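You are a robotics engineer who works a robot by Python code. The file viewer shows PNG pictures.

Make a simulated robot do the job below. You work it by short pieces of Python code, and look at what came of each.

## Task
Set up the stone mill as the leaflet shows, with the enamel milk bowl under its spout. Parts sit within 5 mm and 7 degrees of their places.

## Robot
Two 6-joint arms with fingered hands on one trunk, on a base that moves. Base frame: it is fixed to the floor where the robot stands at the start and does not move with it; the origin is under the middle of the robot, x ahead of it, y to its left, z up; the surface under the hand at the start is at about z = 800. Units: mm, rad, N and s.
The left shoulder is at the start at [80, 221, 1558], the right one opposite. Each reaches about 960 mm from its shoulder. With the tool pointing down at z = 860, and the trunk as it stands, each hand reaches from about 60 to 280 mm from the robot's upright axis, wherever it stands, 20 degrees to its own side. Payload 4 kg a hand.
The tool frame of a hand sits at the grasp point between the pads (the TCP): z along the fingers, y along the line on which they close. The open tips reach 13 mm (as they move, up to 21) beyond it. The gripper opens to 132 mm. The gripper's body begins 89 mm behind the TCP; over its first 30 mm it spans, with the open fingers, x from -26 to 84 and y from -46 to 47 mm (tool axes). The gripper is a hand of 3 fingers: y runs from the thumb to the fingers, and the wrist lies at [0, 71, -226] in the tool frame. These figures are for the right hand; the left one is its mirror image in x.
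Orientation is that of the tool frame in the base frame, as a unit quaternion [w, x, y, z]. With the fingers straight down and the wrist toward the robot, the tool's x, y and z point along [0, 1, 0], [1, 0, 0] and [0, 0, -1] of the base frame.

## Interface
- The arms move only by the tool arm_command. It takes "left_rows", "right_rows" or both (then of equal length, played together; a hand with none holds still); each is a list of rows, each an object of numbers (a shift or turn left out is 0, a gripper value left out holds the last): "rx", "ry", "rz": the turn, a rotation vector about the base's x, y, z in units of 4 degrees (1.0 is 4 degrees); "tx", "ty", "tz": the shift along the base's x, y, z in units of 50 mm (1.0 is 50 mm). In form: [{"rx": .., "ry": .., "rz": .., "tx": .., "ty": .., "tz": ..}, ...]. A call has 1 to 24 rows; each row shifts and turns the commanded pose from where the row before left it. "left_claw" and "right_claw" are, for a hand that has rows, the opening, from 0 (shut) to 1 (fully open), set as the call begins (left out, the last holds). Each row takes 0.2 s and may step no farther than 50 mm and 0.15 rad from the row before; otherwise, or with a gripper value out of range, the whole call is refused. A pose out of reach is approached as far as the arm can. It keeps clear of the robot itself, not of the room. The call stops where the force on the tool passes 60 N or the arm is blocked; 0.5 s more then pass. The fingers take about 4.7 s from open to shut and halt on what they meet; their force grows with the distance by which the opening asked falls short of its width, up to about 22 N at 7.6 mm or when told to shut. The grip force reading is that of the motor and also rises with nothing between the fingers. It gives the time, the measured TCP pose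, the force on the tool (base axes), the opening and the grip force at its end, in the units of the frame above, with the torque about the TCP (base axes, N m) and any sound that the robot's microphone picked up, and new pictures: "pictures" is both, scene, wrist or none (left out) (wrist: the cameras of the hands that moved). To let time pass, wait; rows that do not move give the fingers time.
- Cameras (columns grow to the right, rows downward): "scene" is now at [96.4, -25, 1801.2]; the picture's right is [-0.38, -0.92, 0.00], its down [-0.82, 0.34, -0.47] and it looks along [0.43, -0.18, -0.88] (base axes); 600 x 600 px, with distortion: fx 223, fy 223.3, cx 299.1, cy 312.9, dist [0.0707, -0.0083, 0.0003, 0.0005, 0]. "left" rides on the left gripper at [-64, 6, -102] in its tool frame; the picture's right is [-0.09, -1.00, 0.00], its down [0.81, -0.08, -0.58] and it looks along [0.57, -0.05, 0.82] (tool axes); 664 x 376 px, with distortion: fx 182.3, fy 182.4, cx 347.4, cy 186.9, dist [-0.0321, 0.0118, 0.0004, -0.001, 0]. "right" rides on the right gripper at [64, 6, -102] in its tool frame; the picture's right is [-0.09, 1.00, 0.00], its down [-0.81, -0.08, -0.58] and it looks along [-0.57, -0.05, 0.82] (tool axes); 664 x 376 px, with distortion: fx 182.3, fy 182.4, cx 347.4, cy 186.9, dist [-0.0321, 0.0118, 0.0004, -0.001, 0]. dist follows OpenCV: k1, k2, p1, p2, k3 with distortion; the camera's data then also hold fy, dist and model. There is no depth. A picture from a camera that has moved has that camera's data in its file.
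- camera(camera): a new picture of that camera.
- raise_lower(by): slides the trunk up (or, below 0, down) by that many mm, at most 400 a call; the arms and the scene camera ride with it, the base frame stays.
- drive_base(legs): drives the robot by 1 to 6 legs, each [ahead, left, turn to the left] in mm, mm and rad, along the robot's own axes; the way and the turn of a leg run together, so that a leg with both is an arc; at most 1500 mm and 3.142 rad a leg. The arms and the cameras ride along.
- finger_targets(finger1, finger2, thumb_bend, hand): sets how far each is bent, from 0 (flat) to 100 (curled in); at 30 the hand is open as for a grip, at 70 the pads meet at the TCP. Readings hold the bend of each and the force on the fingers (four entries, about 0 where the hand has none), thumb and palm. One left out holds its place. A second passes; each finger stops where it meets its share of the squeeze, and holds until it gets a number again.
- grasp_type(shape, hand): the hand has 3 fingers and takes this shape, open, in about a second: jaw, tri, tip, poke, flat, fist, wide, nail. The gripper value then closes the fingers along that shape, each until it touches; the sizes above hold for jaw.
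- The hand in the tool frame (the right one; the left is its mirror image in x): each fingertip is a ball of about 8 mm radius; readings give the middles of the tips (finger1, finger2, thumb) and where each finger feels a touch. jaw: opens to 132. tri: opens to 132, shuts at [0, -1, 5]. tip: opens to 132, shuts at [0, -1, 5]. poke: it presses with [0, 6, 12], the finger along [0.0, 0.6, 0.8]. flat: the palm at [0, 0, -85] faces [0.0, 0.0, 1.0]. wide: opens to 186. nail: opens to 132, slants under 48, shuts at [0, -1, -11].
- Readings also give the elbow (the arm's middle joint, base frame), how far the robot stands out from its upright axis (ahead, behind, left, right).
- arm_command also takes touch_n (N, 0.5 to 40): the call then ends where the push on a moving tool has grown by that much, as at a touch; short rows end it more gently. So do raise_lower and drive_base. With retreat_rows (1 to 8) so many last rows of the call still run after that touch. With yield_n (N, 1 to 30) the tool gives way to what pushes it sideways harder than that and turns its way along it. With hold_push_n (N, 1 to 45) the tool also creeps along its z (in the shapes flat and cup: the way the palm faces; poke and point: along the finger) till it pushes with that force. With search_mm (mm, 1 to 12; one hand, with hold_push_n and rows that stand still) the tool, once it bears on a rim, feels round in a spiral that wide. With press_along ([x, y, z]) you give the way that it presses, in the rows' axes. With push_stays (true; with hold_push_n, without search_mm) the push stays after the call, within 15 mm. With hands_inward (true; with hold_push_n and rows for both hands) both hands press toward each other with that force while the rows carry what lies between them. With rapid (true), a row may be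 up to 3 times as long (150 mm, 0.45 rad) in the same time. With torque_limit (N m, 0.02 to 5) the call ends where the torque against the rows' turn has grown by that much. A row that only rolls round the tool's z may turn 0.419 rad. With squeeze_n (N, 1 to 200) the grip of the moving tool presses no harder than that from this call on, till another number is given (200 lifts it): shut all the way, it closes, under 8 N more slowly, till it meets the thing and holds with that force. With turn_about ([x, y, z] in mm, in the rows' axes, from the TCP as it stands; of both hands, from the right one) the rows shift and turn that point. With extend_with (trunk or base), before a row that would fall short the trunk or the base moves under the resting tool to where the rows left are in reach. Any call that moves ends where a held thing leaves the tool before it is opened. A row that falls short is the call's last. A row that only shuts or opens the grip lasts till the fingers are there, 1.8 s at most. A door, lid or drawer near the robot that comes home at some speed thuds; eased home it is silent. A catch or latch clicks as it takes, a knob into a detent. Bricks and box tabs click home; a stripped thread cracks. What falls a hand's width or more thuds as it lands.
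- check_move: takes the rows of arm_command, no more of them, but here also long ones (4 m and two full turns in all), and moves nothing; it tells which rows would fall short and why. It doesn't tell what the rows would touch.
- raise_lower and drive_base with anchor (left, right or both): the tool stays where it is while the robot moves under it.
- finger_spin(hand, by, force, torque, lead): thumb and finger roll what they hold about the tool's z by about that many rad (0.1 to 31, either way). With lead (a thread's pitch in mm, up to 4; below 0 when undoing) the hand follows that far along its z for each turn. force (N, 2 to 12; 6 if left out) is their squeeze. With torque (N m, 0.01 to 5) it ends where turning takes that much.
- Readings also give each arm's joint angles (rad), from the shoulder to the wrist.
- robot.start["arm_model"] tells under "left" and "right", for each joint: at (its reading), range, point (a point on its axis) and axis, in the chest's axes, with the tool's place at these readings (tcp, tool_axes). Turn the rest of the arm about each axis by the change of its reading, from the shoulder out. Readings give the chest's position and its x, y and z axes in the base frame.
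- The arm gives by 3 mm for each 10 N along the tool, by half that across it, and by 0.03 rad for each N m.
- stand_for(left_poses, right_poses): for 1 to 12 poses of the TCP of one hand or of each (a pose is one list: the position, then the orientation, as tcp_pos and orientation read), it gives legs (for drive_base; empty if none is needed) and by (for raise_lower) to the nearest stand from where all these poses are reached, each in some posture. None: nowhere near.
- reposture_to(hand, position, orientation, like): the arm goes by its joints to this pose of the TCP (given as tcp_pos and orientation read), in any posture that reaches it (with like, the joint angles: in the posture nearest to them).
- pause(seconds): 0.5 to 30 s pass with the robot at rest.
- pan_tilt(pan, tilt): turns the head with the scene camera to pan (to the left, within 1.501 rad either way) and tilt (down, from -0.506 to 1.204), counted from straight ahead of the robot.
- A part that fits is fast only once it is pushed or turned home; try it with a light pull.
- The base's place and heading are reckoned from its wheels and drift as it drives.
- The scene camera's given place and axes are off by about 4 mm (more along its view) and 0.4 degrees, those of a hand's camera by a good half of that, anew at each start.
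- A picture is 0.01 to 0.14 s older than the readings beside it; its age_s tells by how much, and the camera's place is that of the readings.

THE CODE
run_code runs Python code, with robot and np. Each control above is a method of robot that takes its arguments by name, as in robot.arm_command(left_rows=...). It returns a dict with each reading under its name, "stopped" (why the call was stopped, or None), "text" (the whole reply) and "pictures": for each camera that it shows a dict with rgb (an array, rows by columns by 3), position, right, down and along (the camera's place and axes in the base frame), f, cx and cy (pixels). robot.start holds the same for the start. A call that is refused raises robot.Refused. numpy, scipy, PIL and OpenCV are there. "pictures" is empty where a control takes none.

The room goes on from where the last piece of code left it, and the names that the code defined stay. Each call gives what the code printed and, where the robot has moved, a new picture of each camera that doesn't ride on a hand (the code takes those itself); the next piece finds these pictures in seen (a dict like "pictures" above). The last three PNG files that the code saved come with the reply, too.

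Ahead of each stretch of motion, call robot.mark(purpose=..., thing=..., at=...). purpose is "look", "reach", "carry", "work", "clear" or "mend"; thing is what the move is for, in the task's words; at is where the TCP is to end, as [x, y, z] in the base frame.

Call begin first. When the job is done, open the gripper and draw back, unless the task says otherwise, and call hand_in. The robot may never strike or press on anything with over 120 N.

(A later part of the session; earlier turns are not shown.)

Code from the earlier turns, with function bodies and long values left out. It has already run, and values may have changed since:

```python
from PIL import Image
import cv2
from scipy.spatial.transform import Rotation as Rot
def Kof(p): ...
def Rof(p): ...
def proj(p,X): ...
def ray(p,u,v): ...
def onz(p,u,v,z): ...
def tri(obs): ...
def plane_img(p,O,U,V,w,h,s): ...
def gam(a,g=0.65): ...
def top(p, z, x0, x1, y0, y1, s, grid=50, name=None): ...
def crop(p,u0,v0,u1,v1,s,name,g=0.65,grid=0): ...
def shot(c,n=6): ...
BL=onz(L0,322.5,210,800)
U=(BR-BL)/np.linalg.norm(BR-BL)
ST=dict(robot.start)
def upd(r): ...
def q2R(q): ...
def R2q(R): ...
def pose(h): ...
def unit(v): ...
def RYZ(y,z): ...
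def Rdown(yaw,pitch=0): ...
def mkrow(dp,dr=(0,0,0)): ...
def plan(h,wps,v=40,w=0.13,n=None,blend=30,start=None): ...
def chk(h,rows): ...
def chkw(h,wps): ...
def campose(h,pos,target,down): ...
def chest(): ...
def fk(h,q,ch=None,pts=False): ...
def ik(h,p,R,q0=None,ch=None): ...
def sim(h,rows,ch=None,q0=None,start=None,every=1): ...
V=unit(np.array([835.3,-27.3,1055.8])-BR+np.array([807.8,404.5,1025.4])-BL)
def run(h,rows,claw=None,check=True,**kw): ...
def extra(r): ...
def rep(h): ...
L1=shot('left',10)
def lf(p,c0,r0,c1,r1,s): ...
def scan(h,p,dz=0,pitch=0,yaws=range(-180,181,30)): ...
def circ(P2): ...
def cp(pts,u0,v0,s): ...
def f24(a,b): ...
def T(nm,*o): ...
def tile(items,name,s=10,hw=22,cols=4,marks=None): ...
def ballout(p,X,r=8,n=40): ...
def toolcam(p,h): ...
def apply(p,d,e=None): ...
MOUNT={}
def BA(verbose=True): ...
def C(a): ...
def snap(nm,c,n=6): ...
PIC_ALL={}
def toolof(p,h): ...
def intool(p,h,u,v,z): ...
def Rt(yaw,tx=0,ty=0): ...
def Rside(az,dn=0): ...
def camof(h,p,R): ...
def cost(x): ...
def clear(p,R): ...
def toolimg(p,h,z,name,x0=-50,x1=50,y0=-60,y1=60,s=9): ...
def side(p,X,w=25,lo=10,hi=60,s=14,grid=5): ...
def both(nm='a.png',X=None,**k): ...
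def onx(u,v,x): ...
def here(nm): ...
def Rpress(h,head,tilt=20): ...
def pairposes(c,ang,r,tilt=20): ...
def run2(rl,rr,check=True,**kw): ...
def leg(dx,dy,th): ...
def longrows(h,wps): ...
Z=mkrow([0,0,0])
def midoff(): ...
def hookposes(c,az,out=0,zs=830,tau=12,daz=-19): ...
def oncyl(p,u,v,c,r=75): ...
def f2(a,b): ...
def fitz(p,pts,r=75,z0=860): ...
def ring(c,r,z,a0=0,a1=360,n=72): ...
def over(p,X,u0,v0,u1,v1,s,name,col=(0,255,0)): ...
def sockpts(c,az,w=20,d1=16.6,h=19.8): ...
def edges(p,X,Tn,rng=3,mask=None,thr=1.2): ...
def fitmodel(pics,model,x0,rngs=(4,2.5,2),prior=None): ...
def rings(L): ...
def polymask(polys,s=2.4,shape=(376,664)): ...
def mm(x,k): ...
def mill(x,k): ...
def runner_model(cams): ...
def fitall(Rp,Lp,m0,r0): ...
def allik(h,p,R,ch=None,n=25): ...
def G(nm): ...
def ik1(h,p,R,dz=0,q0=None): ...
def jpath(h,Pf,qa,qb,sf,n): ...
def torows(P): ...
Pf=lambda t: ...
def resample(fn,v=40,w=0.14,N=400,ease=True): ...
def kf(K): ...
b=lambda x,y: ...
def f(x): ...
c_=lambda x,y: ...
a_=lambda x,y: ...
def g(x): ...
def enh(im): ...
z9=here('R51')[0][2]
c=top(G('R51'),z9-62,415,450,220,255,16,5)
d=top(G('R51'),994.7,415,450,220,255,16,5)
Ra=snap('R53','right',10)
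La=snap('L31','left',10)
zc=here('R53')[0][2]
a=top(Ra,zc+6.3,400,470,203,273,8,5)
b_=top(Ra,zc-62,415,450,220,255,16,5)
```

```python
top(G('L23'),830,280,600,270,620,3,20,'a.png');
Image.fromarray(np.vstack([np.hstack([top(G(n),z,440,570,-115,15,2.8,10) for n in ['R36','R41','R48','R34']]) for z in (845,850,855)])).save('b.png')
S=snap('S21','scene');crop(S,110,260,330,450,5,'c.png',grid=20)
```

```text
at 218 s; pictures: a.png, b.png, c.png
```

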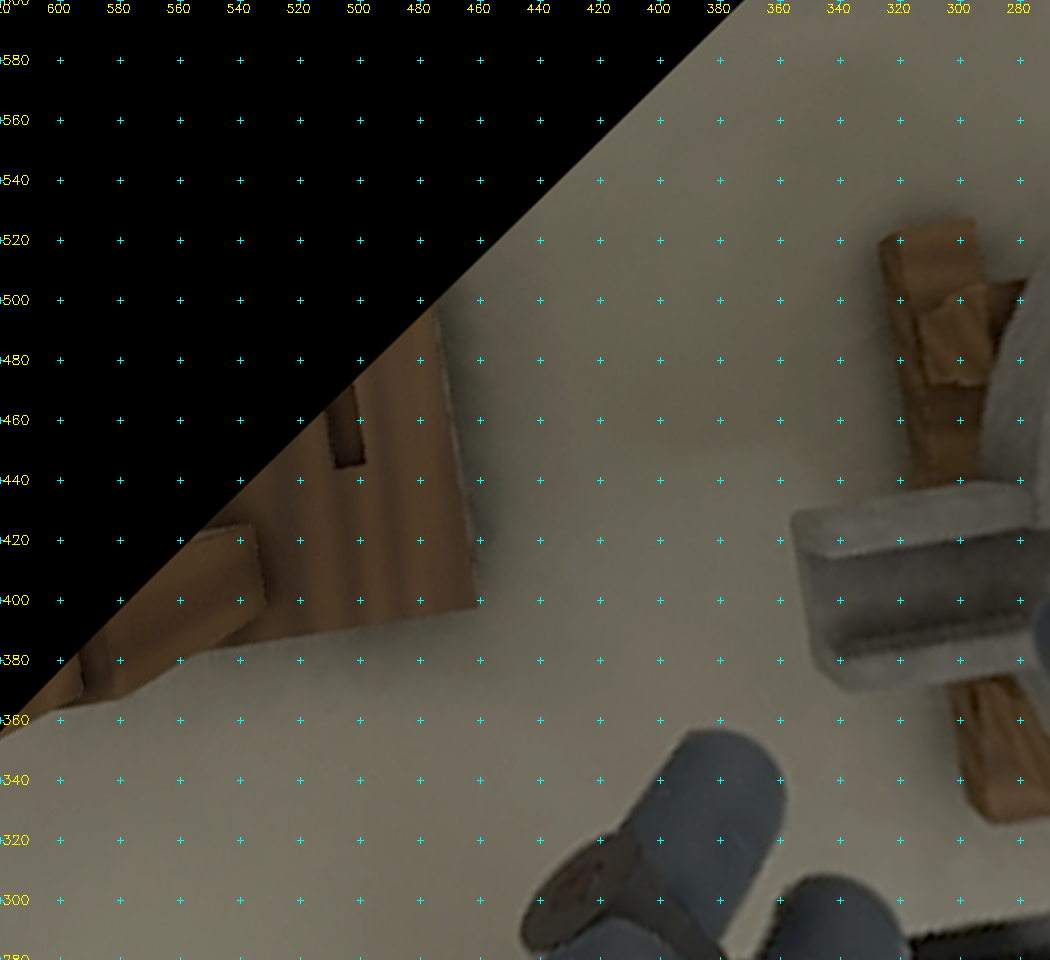

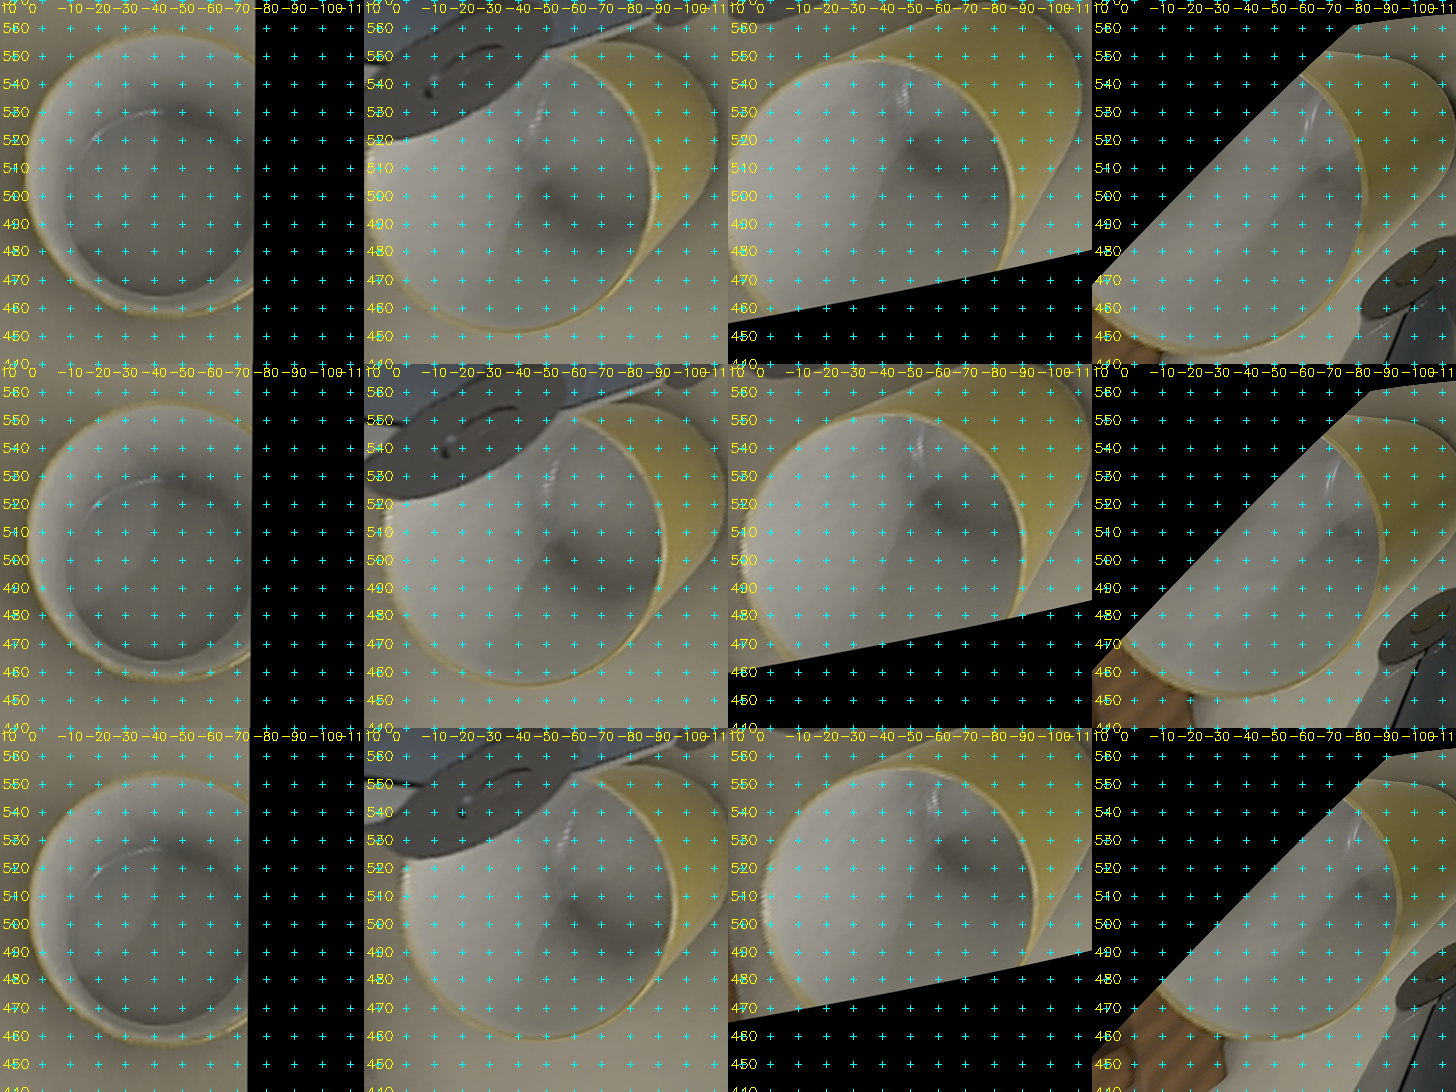

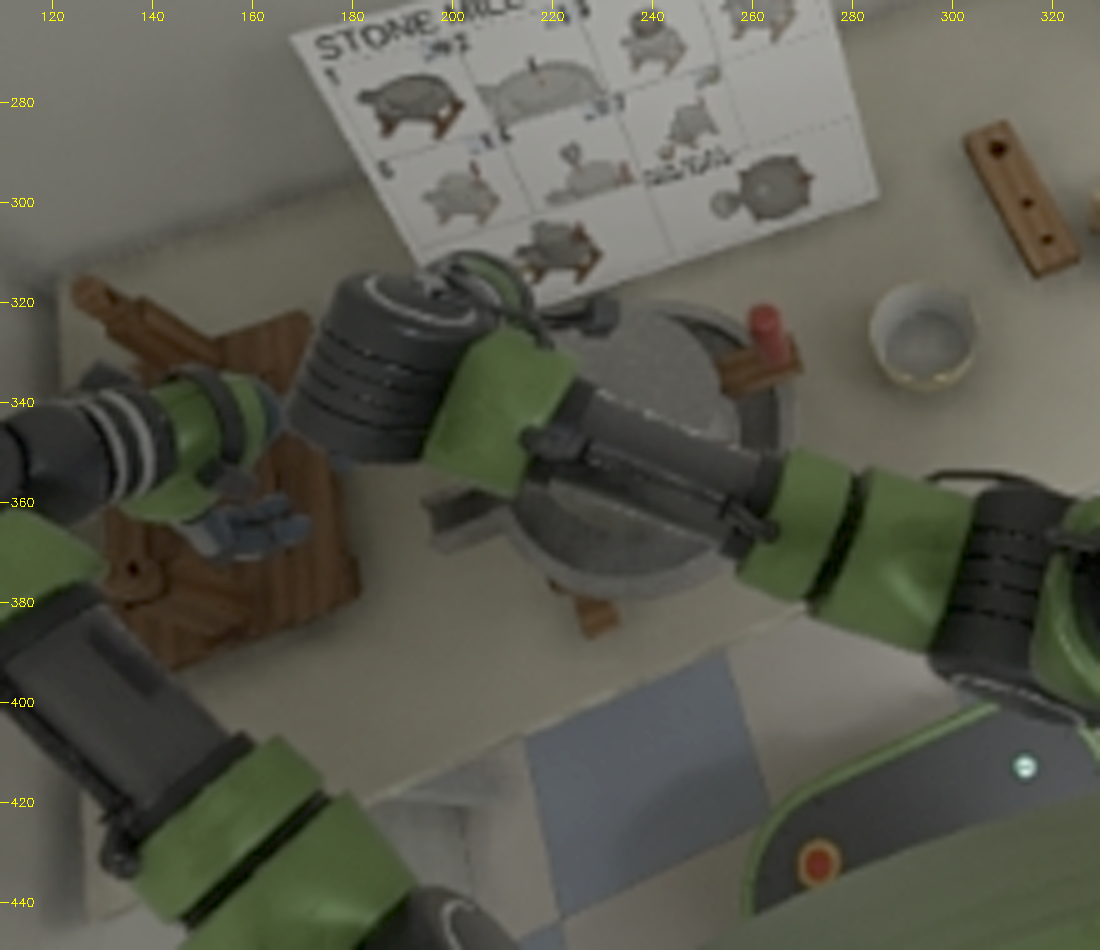

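```python
print(BL,U,V)
best=[]
Cc=None
def onleaf(p,u,v):
    d=ray(p,u,v);n=np.cross(U,V);X=p['position']+d*((BL-p['position'])@n)/(d@n);return X
Cc=onleaf(G('R38'),225/1.8,175/1.8);print(Cc,(Cc-BL)@U,(Cc-BL)@V)
for nm in PIC_ALL:
    p=G(nm);uv=proj(p,np.array([Cc-U*65,Cc+U*40,Cc+V*35,Cc-V*35]))
    if (uv>0).all() and (uv[:,0]<p['rgb'].shape[1]).all() and (uv[:,1]<p['rgb'].shape[0]).all(): best.append((round(np.linalg.norm(uv[0]-uv[1])),nm))
print(sorted(best)[::-1][:25])
def pan(p): return enh(gam(plane_img(p,Cc-U*75+V*42,U,-V,125,84,5.6),.8))
Image.fromarray(np.vstack([np.hstack([pan(G('R38')),pan(G('R5'))]),np.hstack([pan(apply(L1,MOUNT['left'])),pan(G('R40'))])])).save('a.png')
```

```text
[630.04  380.248 800.   ] [ 0.135 -0.991  0.   ] [0.558 0.076 0.826]
[702.336  65.01  842.694] 322.11223292067217 51.645807441722205
[(160, 'R29'), (160, 'R20'), (152, 'R28'), (142, 'R27'), (139, 'R5'), (139, 'R12'), (130, 'R39'), (124, 'R38'), (122, 'R37'), (116, 'R40'), (114, 'R30'), (87, 'R36'), (69, 'R47'), (66, 'R46'), (62, 'R45'), (60, 'R9'), (59, 'R11'), (59, 'R10'), (56, 'S7'), (56, 'R8'), (54, 'R7'), (50, 'R3'), (50, 'R2'), (49, 'R4'), (44, 'R43')]
at 218 s; pictures: a.png
```

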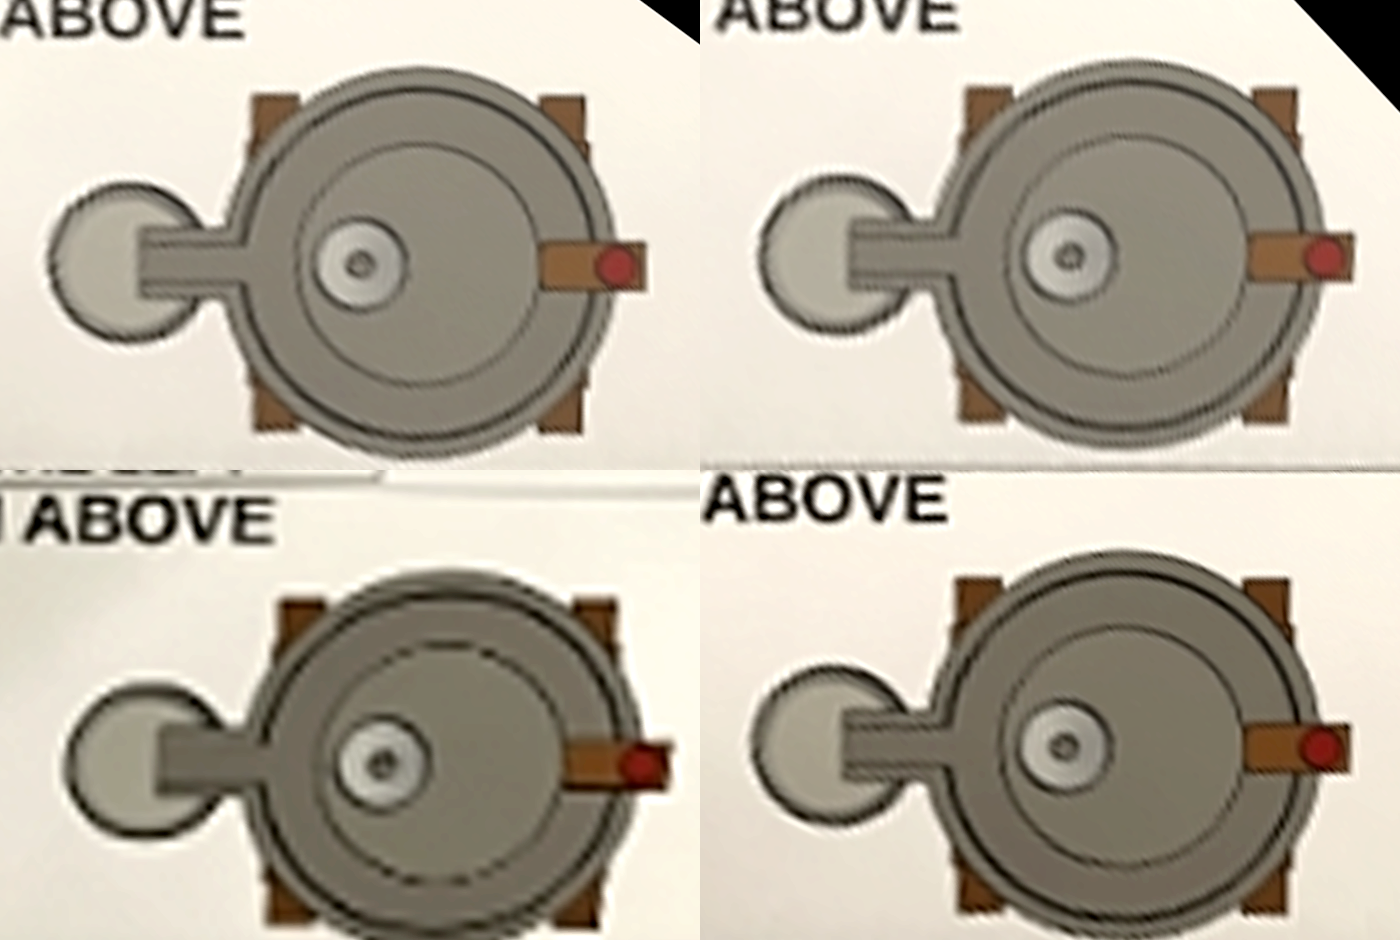

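```python
def segd(a,b,c,d):
    A=a+np.linspace(0,1,25)[:,None]*(b-a);B=c+np.linspace(0,1,12)[:,None]*(d-c);return np.linalg.norm(A[:,None]-B[None],axis=2).min()
OB={'grip':([458,82,975],[458,82,1037],14),'armend':([459,78,967],[452,128,967],20),'hopper':([435,238,1000],[435,238,1025],33),'post':([411,547,830],[411,547,985],20)}
def clear(h,q,op=70):
    J=fk(h,q,pts=True);P_,M=fk(h,q);T=lambda *v:P_+M@np.array(v,float);sx=-1 if h=='left' else 1
    C={'fore':(J[5],J[3],52),'wr':(J[5],J[6],55),'hand':(J[6],T(0,0,-110),48),'cam':(T(sx*70,0,-102),T(sx*50,0,-160),30),'fing':(T(0,op,0),T(0,op,-55),25),'th':(T(0,-op,0),T(0,-op,-55),12)}
    return min((round(segd(a,b,np.array(c,float),np.array(d,float))-r-s),k,o) for k,(a,b,r) in C.items() for o,(c,d,s) in OB.items())
def simc(h,rows,start=None,q=None,every=2):
    p,R=start if start else pose(h)
    for i,r in enumerate(rows):
        p=p+50*np.array([r['tx'],r['ty'],r['tz']]); R=Rot.from_rotvec(np.radians(4*np.array([r['rx'],r['ry'],r['rz']])))*R
        q,e=ik(h,p,R,q)
        if i%every==0 or i==len(rows)-1 or e>2: print(i,p.round(),q.round(2),e,clear(h,q))
    return q
Rb=Rt(100,-6,0)
rl=plan('left',[([440,320,1085],Rt(124,0,0)),([520,90,1088],Rt(106,-5,0)),([510,-40,1010],Rb),([506.5,-44.5,890],Rb)],v=42,blend=45)
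print(len(rl));q=simc('left',rl)
for yaw,tx in [(100,-6),(100,-9),(85,-6),(115,-6),(125,-6),(70,-6)]:
    qq,e=ik('left',np.array([506.5,-44.5,842]),Rt(yaw,tx,0),q);print(yaw,tx,qq.round(2),e,clear('left',qq))
for P_ in [[412,376,842],[478,404,850],[478,404,975]]:
    qq,e=ik('left',np.array(P_),Rt(160,-6,0),q);print(P_,qq.round(2),e,clear('left',qq))
```

```text
16
0 [ 421.  380. 1037.] [ 0.37  0.03  0.    1.97  0.78 -1.79  1.96] 0.0 (48, 'th', 'hopper')
2 [ 442.  315. 1079.] [ 0.14  0.08  0.    2.06  0.69 -1.83  2.15] 0.0 (28, 'th', 'hopper')
4 [ 468.  239. 1086.] [-0.07  0.14  0.    2.01  0.62 -1.8   2.23] 0.0 (31, 'fing', 'hopper')
6 [ 495.  161. 1087.] [-0.27  0.23  0.    1.9   0.56 -1.76  2.27] 0.0 (18, 'fing', 'hopper')
8 [ 516.   84. 1080.] [-0.43  0.33  0.    1.74  0.52 -1.7   2.28] 0.0 (54, 'fing', 'grip')
10 [ 514.   13. 1042.] [-0.57  0.36  0.    1.57  0.47 -1.55  2.29] 0.0 (4, 'fing', 'grip')
12 [510. -38. 987.] [-0.66  0.4   0.    1.36  0.46 -1.38  2.25] 0.0 (22, 'fing', 'armend')
14 [507. -44. 907.] [-0.68  0.41  0.    1.1   0.49 -1.16  2.15] 0.0 (24, 'fing', 'armend')
15 [507. -44. 890.] [-0.68  0.42  0.    1.04  0.5  -1.11  2.12] 0.0 (26, 'fing', 'armend')
100 -6 [-0.68  0.48  0.    0.79  0.56 -0.95  2.01] 0.0 (15, 'fore', 'grip')
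100 -9 [-0.69  0.51  0.    0.75  0.5  -0.95  2.05] 0.0 (24, 'fore', 'grip')
85 -6 [-0.66  0.53  0.    0.71  0.62 -1.07  1.73] 0.0 (16, 'fore', 'grip')
115 -6 [-0.69  0.45  0.    0.85  0.44 -0.84  2.33] 0.0 (17, 'fore', 'grip')
125 -6 [-0.71  0.43  0.    0.88  0.32 -0.78  2.57] 0.0 (20, 'fore', 'grip')
70 -6 [-0.66  0.59  0.    0.6   0.64 -1.18  1.48] 0.0 (22, 'fore', 'grip')
[412, 376, 842] [ 0.22 -0.07  0.    1.53  0.44 -1.05  2.27] 0.0 (56, 'wr', 'hopper')
[478, 404, 850] [ 0.23  0.13  0.    1.34  0.45 -1.05  2.26] 0.0 (74, 'fing', 'post')
[478, 404, 975] [ 0.23  0.12  0.    1.72  0.39 -1.38  2.42] 0.0 (74, 'fing', 'post')
at 218 s; pictures: none, as the robot has not moved
```

```python
def drawarm(p,h,q,u0,v0,u1,v1,s,name,ch=None):
    im=gam(cv2.resize(p['rgb'][v0:v1,u0:u1],None,fx=s,fy=s,interpolation=cv2.INTER_CUBIC),.6).copy()
    J=fk(h,q,ch,pts=True)
    for X_ in [J[3],J[4],(J[4]+J[5])/2,J[5],J[6]]:
        d=unit(X_-p['position']);a=unit(np.cross(d,[.1,.2,1]));b=np.cross(d,a);t=np.linspace(0,6.28,40)[:,None]
        for u,v in proj(p,np.vstack([X_+45*(a*np.cos(t)+b*np.sin(t)),X_])): cv2.circle(im,(int((u-u0+.5)*s),int((v-v0+.5)*s)),2,(255,0,0),-1)
    Image.fromarray(im).save(name)
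drawarm(S,'right',ST['right_joint angles'],140,280,400,450,4.5,'a.png')
drawarm(G('S20'),'right',[0.016,0.316,0,0.759,1.344,-1.874,-0.548],220,260,420,400,5.5,'b.png')
drawarm(S,'left',ST['left_joint angles'],40,300,220,500,5,'c.png')
```

```text
at 218 s; pictures: a.png, b.png, c.png
```

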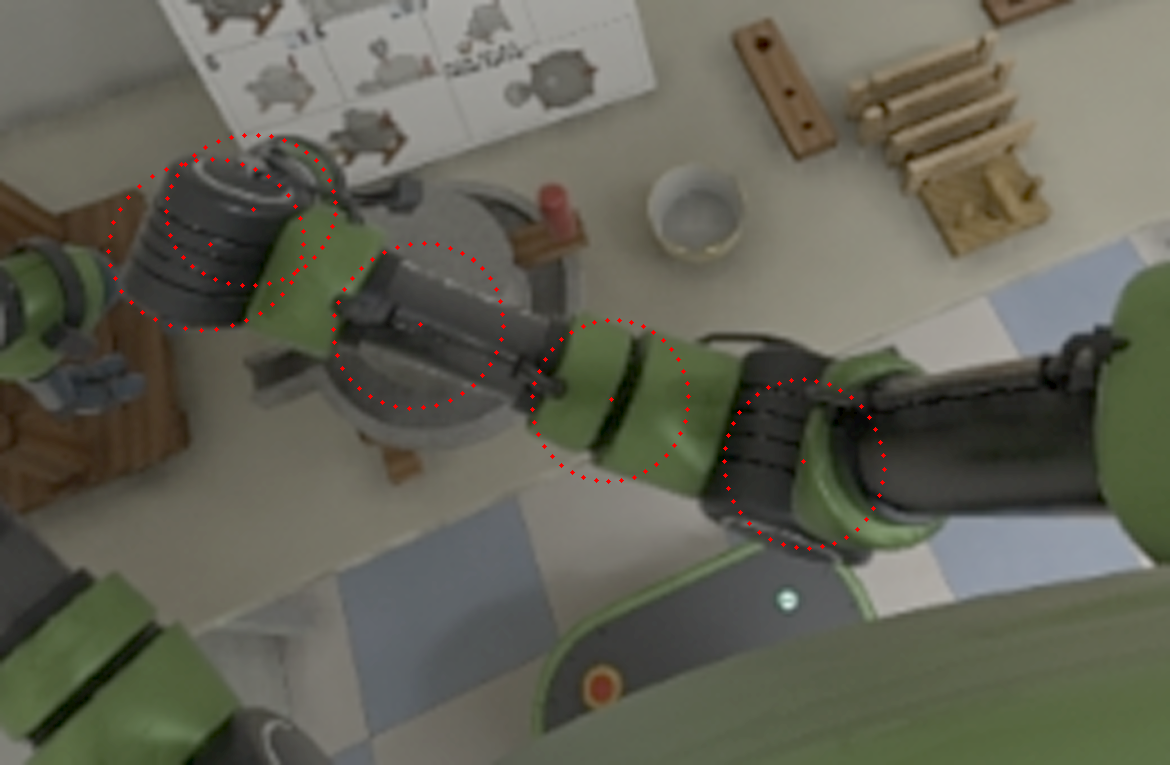

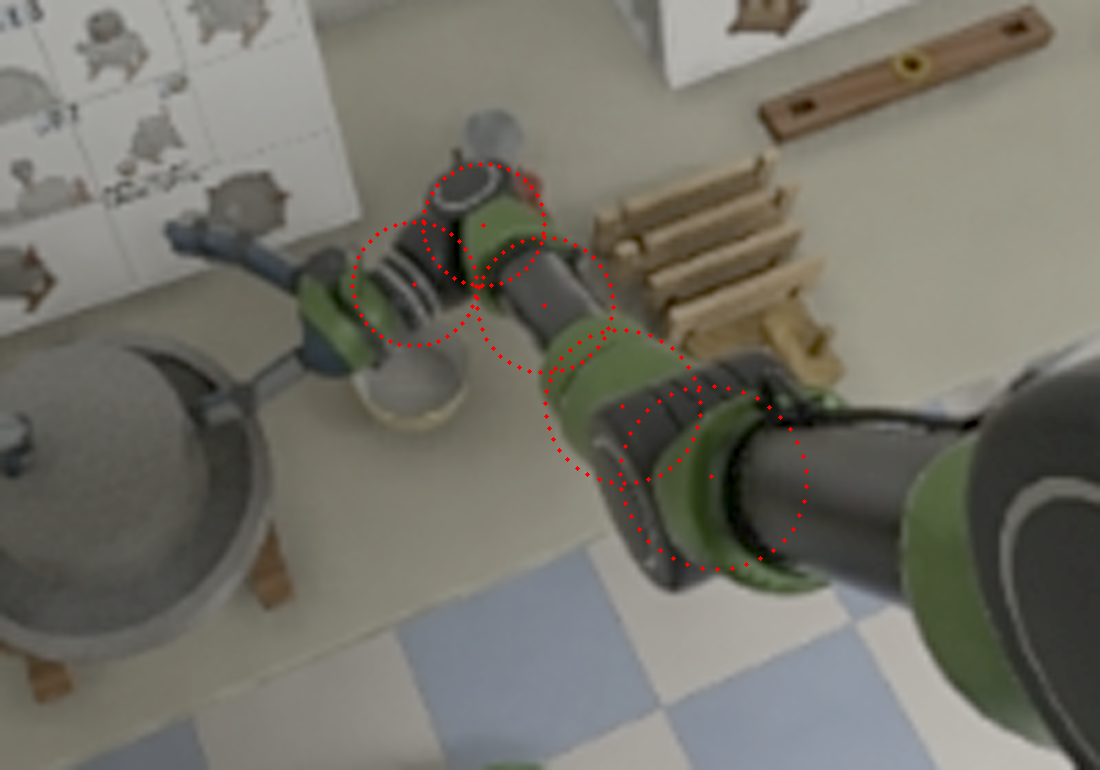

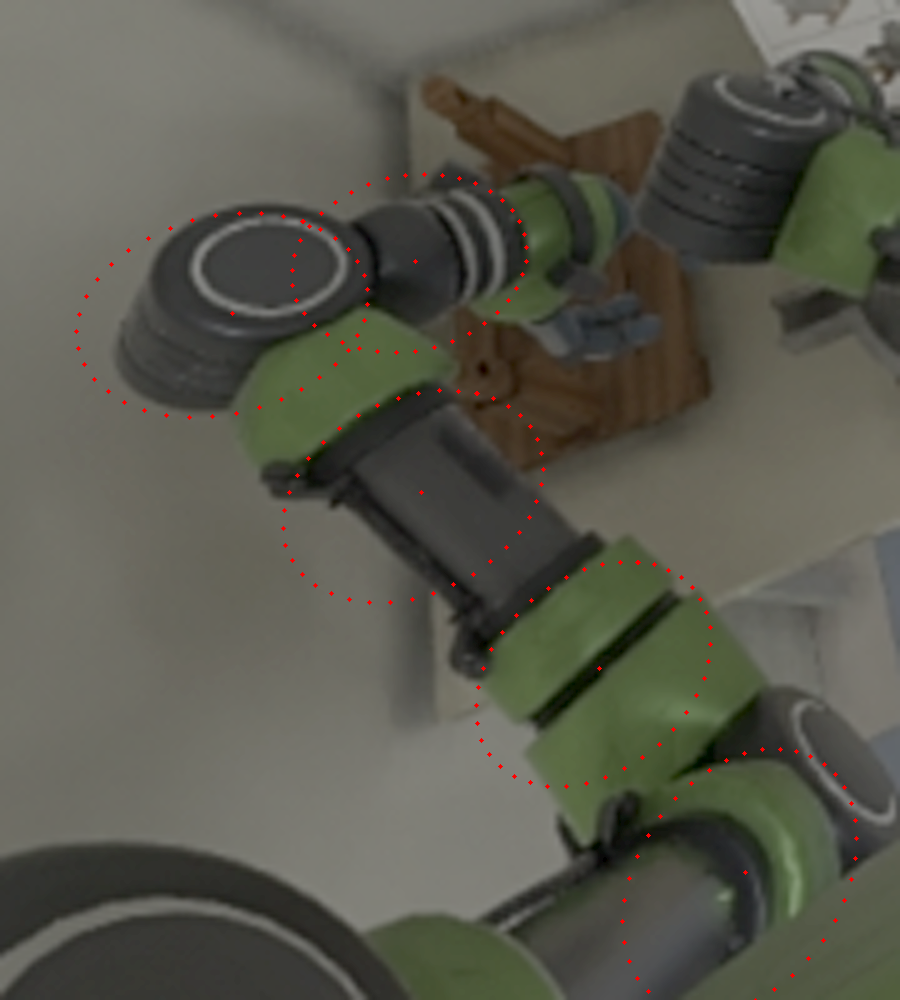

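```python
def clear(h,q,op=68):
    J=fk(h,q,pts=True);P_,M=fk(h,q);T=lambda *v:P_+M@np.array(v,float);sx=-1 if h=='left' else 1
    C={'fore':(J[5],J[4],43),'el':(J[4],J[3],52),'w':(J[5],J[5],52),'wr':(J[5],J[6],40),'hand':(J[6],T(0,0,-110),48),'cam':(T(sx*70,0,-102),T(sx*50,0,-160),28),'f1':(T(12,op,5),T(12,op,-55),12),'f2':(T(-12,op,5),T(-12,op,-55),12),'th':(T(0,-op,5),T(0,-op,-55),12)}
    return min((round(segd(a,b,np.array(c,float),np.array(d,float))-r-s),k,o) for k,(a,b,r) in C.items() for o,(c,d,s) in OB.items())
for yaw,tx in [(100,-6),(100,-8),(85,-8),(115,-8),(70,-8)]:
    qq,e=ik('left',np.array([506.5,-44.5,840]),Rt(yaw,tx,0),q);print(yaw,tx,qq.round(2),e,clear('left',qq))
Rb=Rt(98,-7,0)
rl=plan('left',[([465,330,1070],Rt(122,0,0)),([570,120,1070],Rt(104,-5,0)),([535,-35,1020],Rb),([506.5,-44.5,890],Rb)],v=42,blend=50)
print(len(rl));q=simc('left',rl,every=1)
p,R=pose('right');st=(p+[0,0,40],R)
rr=plan('right',[([432,150,1092],Rt(176)),([430,0,1090],Rt(168)),([440,-285,1020],Rt(135))],v=46,blend=50,start=st);print(len(rr));simc('right',rr,start=st)
# distance between the two arms along the way
pl,Rl=pose('left');pr,Rr=st;ql=qr=None
stp=lambda p,R,r:(p+50*np.array([r['tx'],r['ty'],r['tz']]),Rot.from_rotvec(np.radians(4*np.array([r['rx'],r['ry'],r['rz']])))*R)
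rl2=[Z]*2+rl;rr2=rr+[Z]*(len(rl2)-len(rr));out=[]
for a,b_ in zip(rl2,rr2):
    pl,Rl=stp(pl,Rl,a);pr,Rr=stp(pr,Rr,b_);ql,_=ik('left',pl,Rl,ql);qr,_=ik('right',pr,Rr,qr);A=fk('left',ql,pts=True)[3:]+[pl];B=fk('right',qr,pts=True)[3:]+[pr]
    out.append(round(min(segd(A[i],A[i+1],B[j],B[j+1]) for i in range(4) for j in range(4))))
print(out)
```

```text
100 -6 [-0.68  0.49  0.    0.78  0.56 -0.94  2.01] 0.0 (18, 'fore', 'grip')
100 -8 [-0.69  0.51  0.    0.75  0.52 -0.94  2.03] 0.0 (24, 'fore', 'grip')
85 -8 [-0.68  0.55  0.    0.68  0.59 -1.05  1.76] 0.0 (24, 'fore', 'grip')
115 -8 [-0.7   0.48  0.    0.8   0.4  -0.84  2.35] 0.0 (26, 'fore', 'grip')
70 -8 [-0.67  0.6   0.    0.58  0.61 -1.16  1.5 ] 0.0 (28, 'fore', 'grip')
17
0 [ 426.  382. 1034.] [ 0.36  0.04  0.    1.95  0.78 -1.79  1.95] 0.0 (50, 'th', 'hopper')
1 [ 447.  354. 1052.] [ 0.25  0.09  0.    1.96  0.74 -1.8   2.02] 0.0 (37, 'th', 'hopper')
2 [ 466.  324. 1065.] [ 0.15  0.13  0.    1.95  0.69 -1.81  2.08] 0.0 (35, 'th', 'hopper')
3 [ 485.  290. 1070.] [ 0.05  0.17  0.    1.92  0.67 -1.8   2.11] 0.0 (46, 'th', 'hopper')
4 [ 502.  255. 1070.] [-0.04  0.21  0.    1.86  0.64 -1.78  2.13] 0.0 (44, 'f1', 'hopper')
5 [ 520.  220. 1070.] [-0.13  0.26  0.    1.8   0.61 -1.75  2.15] 0.0 (31, 'f1', 'hopper')
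6 [ 538.  184. 1070.] [-0.21  0.32  0.    1.72  0.59 -1.73  2.15] 0.0 (37, 'f1', 'hopper')
7 [ 554.  149. 1069.] [-0.28  0.38  0.    1.63  0.57 -1.7   2.15] 0.0 (58, 'f1', 'hopper')
8 [ 562.  113. 1065.] [-0.35  0.42  0.    1.56  0.55 -1.67  2.15] 0.0 (79, 'f1', 'hopper')
9 [ 560.   76. 1056.] [-0.42  0.43  0.    1.51  0.53 -1.62  2.17] 0.0 (72, 'f1', 'grip')
10 [ 552.   40. 1044.] [-0.5   0.44  0.    1.46  0.5  -1.57  2.19] 0.0 (47, 'f1', 'grip')
11 [ 544.    3. 1032.] [-0.57  0.45  0.    1.4   0.48 -1.52  2.21] 0.0 (38, 'f1', 'grip')
12 [ 535.  -23. 1012.] [-0.62  0.46  0.    1.33  0.47 -1.46  2.2 ] 0.0 (42, 'f1', 'grip')
13 [527. -37. 982.] [-0.65  0.45  0.    1.26  0.46 -1.37  2.19] 0.0 (38, 'f1', 'armend')
14 [518. -41. 944.] [-0.66  0.44  0.    1.18  0.47 -1.28  2.16] 0.0 (35, 'f1', 'armend')
15 [510. -43. 905.] [-0.68  0.43  0.    1.07  0.49 -1.17  2.11] 0.0 (37, 'f1', 'armend')
16 [507. -44. 890.] [-0.68  0.43  0.    1.02  0.49 -1.13  2.09] 0.0 (39, 'f1', 'armend')
13
0 [ 435.  220. 1081.] [-0.85  0.31  0.    1.75 -0.59 -1.65 -2.27] 0.0 (40, 'f2', 'hopper')
2 [ 432.  130. 1091.] [-0.74  0.15  0.    2.01 -0.57 -1.7  -2.37] 0.0 (51, 'th', 'grip')
4 [ 431.   40. 1090.] [-0.58 -0.01  0.    2.2  -0.54 -1.7  -2.44] 0.0 (56, 'th', 'grip')
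6 [ 432.  -49. 1078.] [-0.37 -0.14  0.    2.29 -0.5  -1.63 -2.47] 0.0 (111, 'f2', 'grip')
8 [ 435. -136. 1057.] [-0.11 -0.23  0.    2.3  -0.45 -1.53 -2.5 ] 0.0 (167, 'f2', 'grip')
10 [ 438. -224. 1035.] [ 0.18 -0.25  0.    2.26 -0.4  -1.43 -2.56] 0.0 (235, 'f2', 'armend')
12 [ 440. -285. 1020.] [ 0.37 -0.22  0.    2.19 -0.36 -1.36 -2.61] 0.0 (284, 'f2', 'armend')
[185, 230, 258, 272, 287, 300, 312, 324, 336, 348, 352, 349, 325, 291, 267, 257, 254, 251, 250]
at 218 s; pictures: none, as the robot has not moved
```

```python
robot.mark(purpose='clear',thing='hopper',at=[436,241,1078])
r=run('right',[Z,Z,Z,mkrow([0,0,6]),mkrow([0,0,16]),mkrow([0,0,18])],claw=0.58)
Ra=snap('R54','right',10);print(here('R54')[0])
a=top(Ra,1043.7,400,470,203,273,8,5);b_=top(Ra,994.7,400,470,203,273,8,5);Image.fromarray(np.hstack([a,b_])).save('a.png')
robot.mark(purpose='reach',thing='enamel milk bowl',at=[506,-44,842])
r=run2(rl2,rr2,left_claw=0.88)
La=snap('L32','left',10);Ra=snap('R55','right',10);print(here('L32')[0])
crop(Ra,0,0,664,376,1.8,'b.png');top(La,853.5,430,580,-135,45,6,10,'c.png');
```

```text
t 221.1 stop: None right [ 434.4  240.7 1078.1] y [-0.999  0.034  0.001] z [-0.001  0.001 -1.   ] 
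  F [0.2, -0.1, 0.2] T [0.02, -0.01, -0.03] w 75.4 gf 0.1 ff [0.1, 0.0, 0.0, 0.1, 0.1, 0.0] 
  q [-0.878, 0.342, 0.0, 1.698, -0.6, -1.641, -2.241] tips [[12.1, 46.4, 4.8], [-12.1, 46.0, 4.8], [0.3, -47.0, 4.1]] chest [4.1, 32.4, 1523.0]
[ 435.288  241.221 1076.392]
t 226.2 stop: None left [508.  -44.9 890.7] y [-0.137  0.983  0.124] z [-0.015  0.123 -0.992] 
  F [-0.2, 0.4, 0.4] T [-0.01, 0.02, 0.0] w 115.9 gf 0.0 ff [0.0, 0.1, 0.0, 0.1, 0.0, 0.1] 
  q [-0.682, 0.422, 0.0, 1.045, 0.489, -1.134, 2.101] tips [[-11.7, 66.2, 5.4], [12.7, 66.1, 4.4], [-0.3, -66.6, 4.1]] chest [3.9, 28.1, 1524.1]
t 226.2 stop: None right [ 440.  -285.6 1019.3] y [-0.706  0.708 -0.002] z [ 0.006  0.002 -1.   ] 
  F [-0.2, -1.0, 0.9] T [-0.01, -0.02, -0.02] w 75.5 gf 0.0 ff [0.0, 0.1, 0.0, 0.0, 0.0, 0.0] 
  q [0.375, -0.243, 0.0, 2.204, -0.361, -1.354, -2.604] tips [[12.1, 46.4, 4.8], [-12.1, 46.0, 4.8], [0.3, -47.0, 4.1]] chest [3.9, 28.1, 1524.1]
[507.471 -46.6   890.933]
at 226 s; pictures: scene, a.png, b.png, c.png
```

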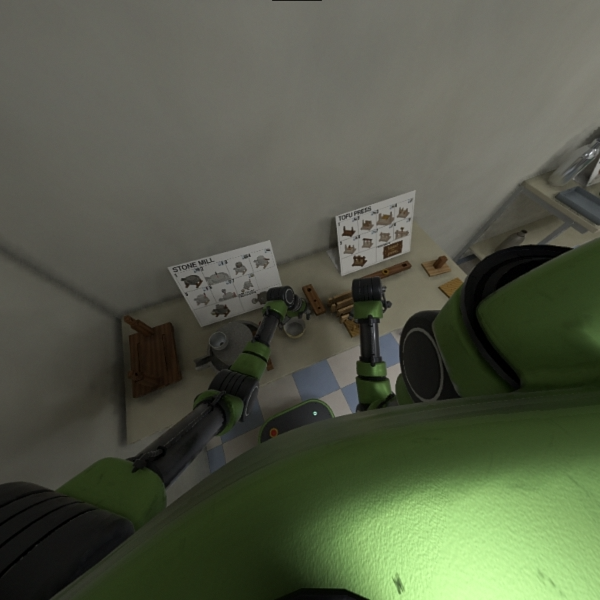

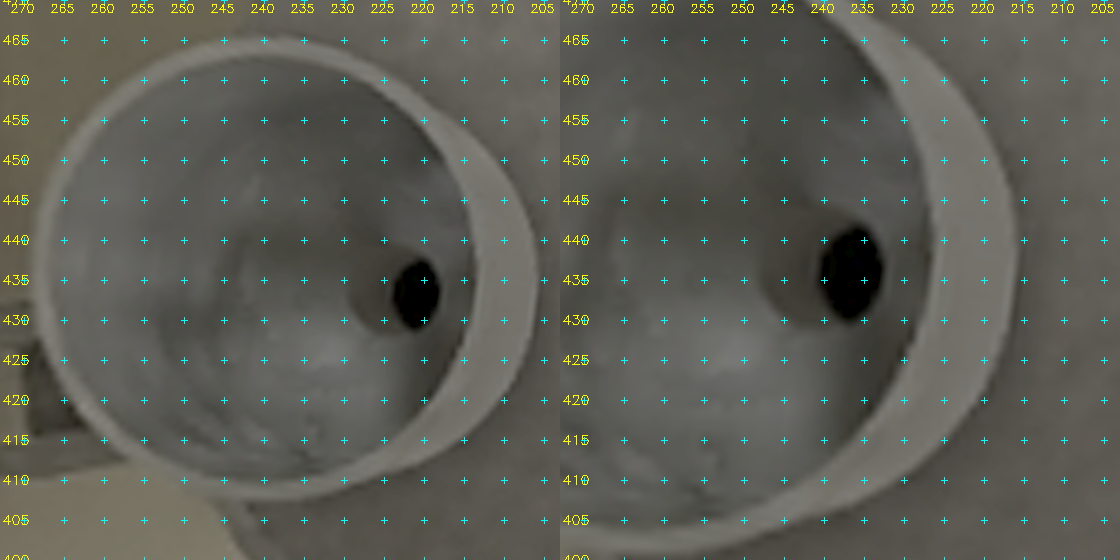

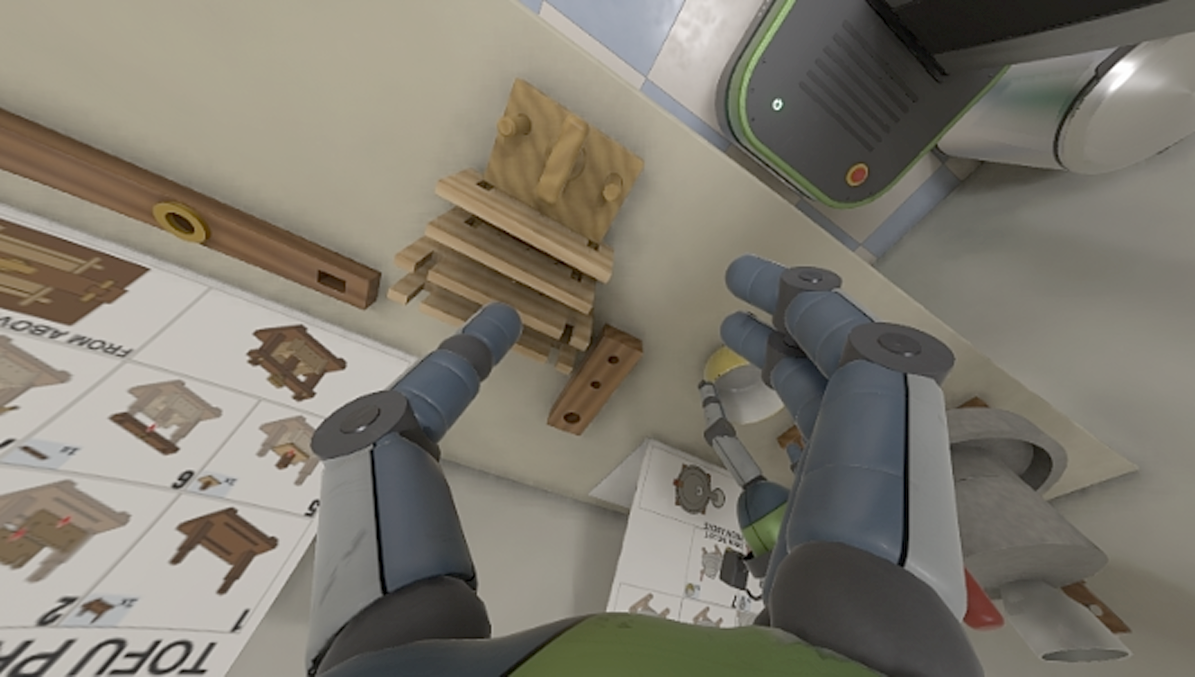

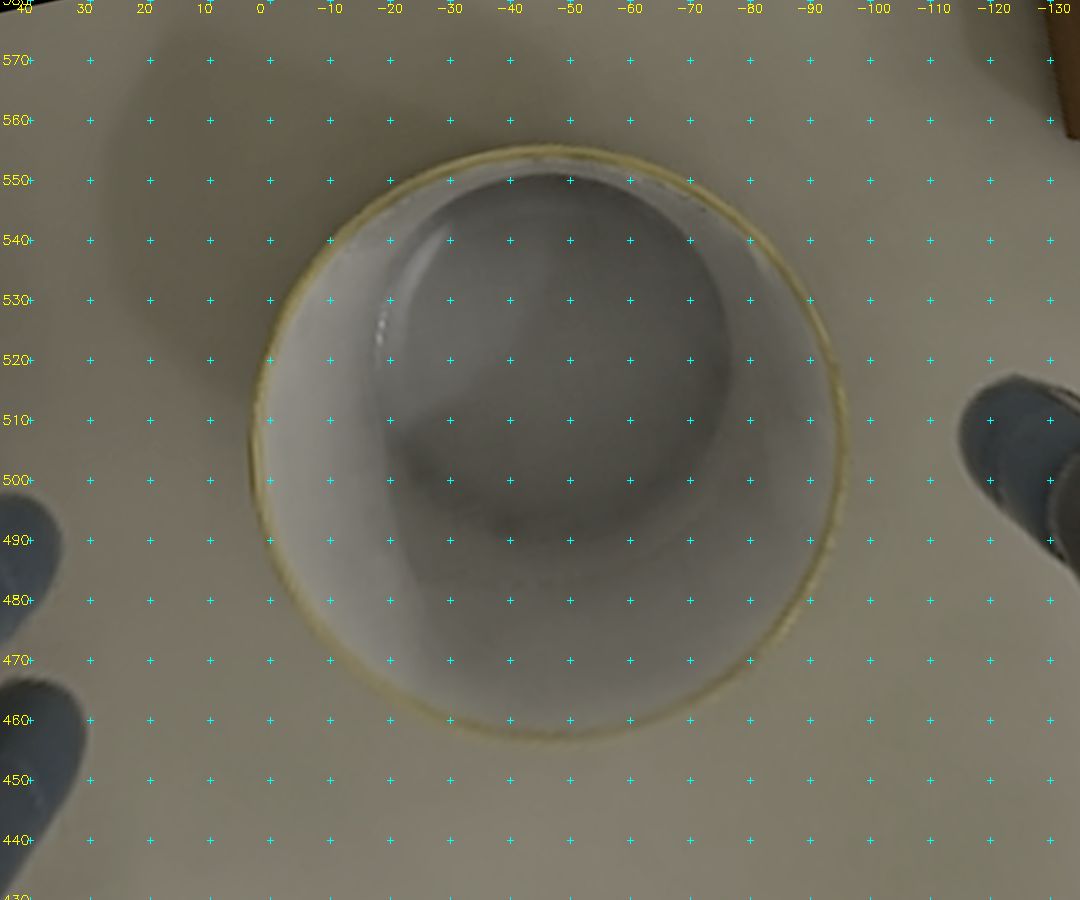

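```python
r=run('left',[mkrow([-.5,0,-8]),mkrow([-1,0,-17]),mkrow([0,0,-17]),mkrow([0,0,-7])])
La=snap('L33','left',10);print(here('L33')[0]);a=top(La,853.5,440,570,-115,25,4.5,10)
r=run('left',[Z],claw=0,squeeze_n=10)
La=snap('L34','left',10);print(here('L34')[0]);Image.fromarray(np.hstack([a,top(La,853.5,440,570,-115,25,4.5,10)])).save('a.png');crop(La,0,0,664,376,1.8,'b.png')
p,R=here('L34');ur=np.array([-.156,.988,0]);ul=np.array([.988,.156,0]);AX=np.array([439,201,0])
W=lambda r_,l,z:AX+ur*r_+ul*l+[0,0,z]
Re=Rt(158,-7,0)
rl=plan('left',[(p+[8,0,60],None),([575,30,985],Rt(106,-7,0)),([600,190,1000],Rt(124,-7,0)),([560,345,995],Rt(146,-7,0)),(W(198,88,950),Re),(W(198,85,852),Re)],v=40,blend=45,start=(p,R))
print(len(rl));simc('left',rl,start=(p,R),every=1);chk('left',rl)
```

```text
t 227.4 stop: None left [505.7 -45.4 842.7] y [-0.139  0.982  0.126] z [-0.017  0.125 -0.992] 
  F [-0.4, -0.3, -0.2] T [0.02, 0.0, 0.01] w 115.9 gf 0.0 ff [0.1, 0.0, 0.0, 0.1, 0.1, 0.0] 
  q [-0.684, 0.471, 0.0, 0.82, 0.538, -0.983, 2.005] tips [[-11.7, 66.2, 5.4], [12.7, 66.1, 4.4], [-0.3, -66.6, 4.1]] chest [4.0, 28.0, 1524.1]
[504.186 -44.936 841.569]
  >> left_mean force: [-0.04, 0.15, -0.16]
  >> left_touch: [[-9.5, 47.0, 2.4], [10.4, 45.6, 1.8], [0.8, -46.6, 3.6]]
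  >> right_mean force: [-0.08, -0.12, 0.02]
t 229.3 stop: None left [505.6 -45.4 842.4] y [-0.139  0.982  0.126] z [-0.017  0.125 -0.992] 
  F [0.3, 0.7, -0.2] T [0.01, -0.03, -0.03] w 87.0 gf 10.0 ff [5.1, 4.6, 0.0, 0.0, 9.8, 0.0] 
  q [-0.684, 0.471, 0.0, 0.82, 0.538, -0.981, 2.004] tips [[-12.1, 51.4, 4.8], [12.2, 51.5, 4.5], [-0.2, -53.4, 3.9]] chest [4.1, 28.0, 1524.0]
[503.973 -44.985 841.268]
20
0 [506. -45. 860.] [-0.68  0.46  0.    0.88  0.52 -1.03  2.03] 0.0 (33, 'fore', 'grip')
1 [515. -39. 894.] [-0.66  0.44  0.    1.02  0.5  -1.14  2.08] 0.0 (37, 'f1', 'armend')
2 [529. -25. 923.] [-0.63  0.44  0.    1.11  0.48 -1.22  2.12] 0.0 (31, 'f1', 'armend')
3 [547.  -3. 948.] [-0.58  0.45  0.    1.16  0.47 -1.28  2.15] 0.0 (33, 'f1', 'armend')
4 [564.  20. 970.] [-0.53  0.46  0.    1.2   0.47 -1.33  2.16] 0.0 (44, 'f1', 'armend')
5 [576.  50. 984.] [-0.47  0.46  0.    1.25  0.47 -1.37  2.18] 0.0 (59, 'f1', 'armend')
6 [584.  85. 990.] [-0.41  0.45  0.    1.29  0.46 -1.39  2.2 ] 0.0 (68, 'f1', 'armend')
7 [589. 122. 994.] [-0.34  0.44  0.    1.32  0.46 -1.4   2.22] 0.0 (80, 'f1', 'armend')
8 [595. 159. 997.] [-0.27  0.43  0.    1.34  0.46 -1.41  2.23] 0.0 (73, 'f1', 'hopper')
9 [595. 196. 999.] [-0.21  0.41  0.    1.37  0.45 -1.42  2.25] 0.0 (66, 'f1', 'hopper')
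10 [589. 233. 999.] [-0.14  0.38  0.    1.41  0.44 -1.42  2.27] 0.0 (63, 'f1', 'hopper')
11 [580. 269. 997.] [-0.08  0.35  0.    1.45  0.43 -1.42  2.3 ] 0.0 (68, 'f1', 'hopper')
12 [570. 305. 996.] [-0.01  0.33  0.    1.48  0.42 -1.42  2.32] 0.0 (81, 'f1', 'hopper')
13 [557. 339. 991.] [ 0.06  0.3   0.    1.51  0.41 -1.41  2.34] 0.0 (96, 'f1', 'hopper')
14 [538. 367. 979.] [ 0.12  0.26  0.    1.54  0.41 -1.39  2.35] 0.0 (98, 'hand', 'hopper')
15 [515. 390. 962.] [ 0.18  0.21  0.    1.55  0.4  -1.35  2.36] 0.0 (94, 'f2', 'post')
16 [500. 405. 938.] [ 0.22  0.18  0.    1.53  0.4  -1.29  2.35] 0.0 (78, 'f2', 'post')
17 [494. 410. 905.] [ 0.23  0.17  0.    1.44  0.42 -1.21  2.3 ] 0.0 (71, 'f2', 'post')
18 [493. 410. 867.] [ 0.23  0.18  0.    1.32  0.44 -1.1   2.25] 0.0 (71, 'f2', 'post')
19 [492. 410. 852.] [ 0.23  0.19  0.    1.26  0.45 -1.06  2.22] 0.0 (71, 'f2', 'post')
every row is in reach
left fingertips at the last pose, as now bent (base frame): [[450.0, 440.0, 854.0], [441.0, 418.0, 854.0], [541.0, 390.0, 843.0]]
at 229 s; pictures: scene, a.png, b.png
```

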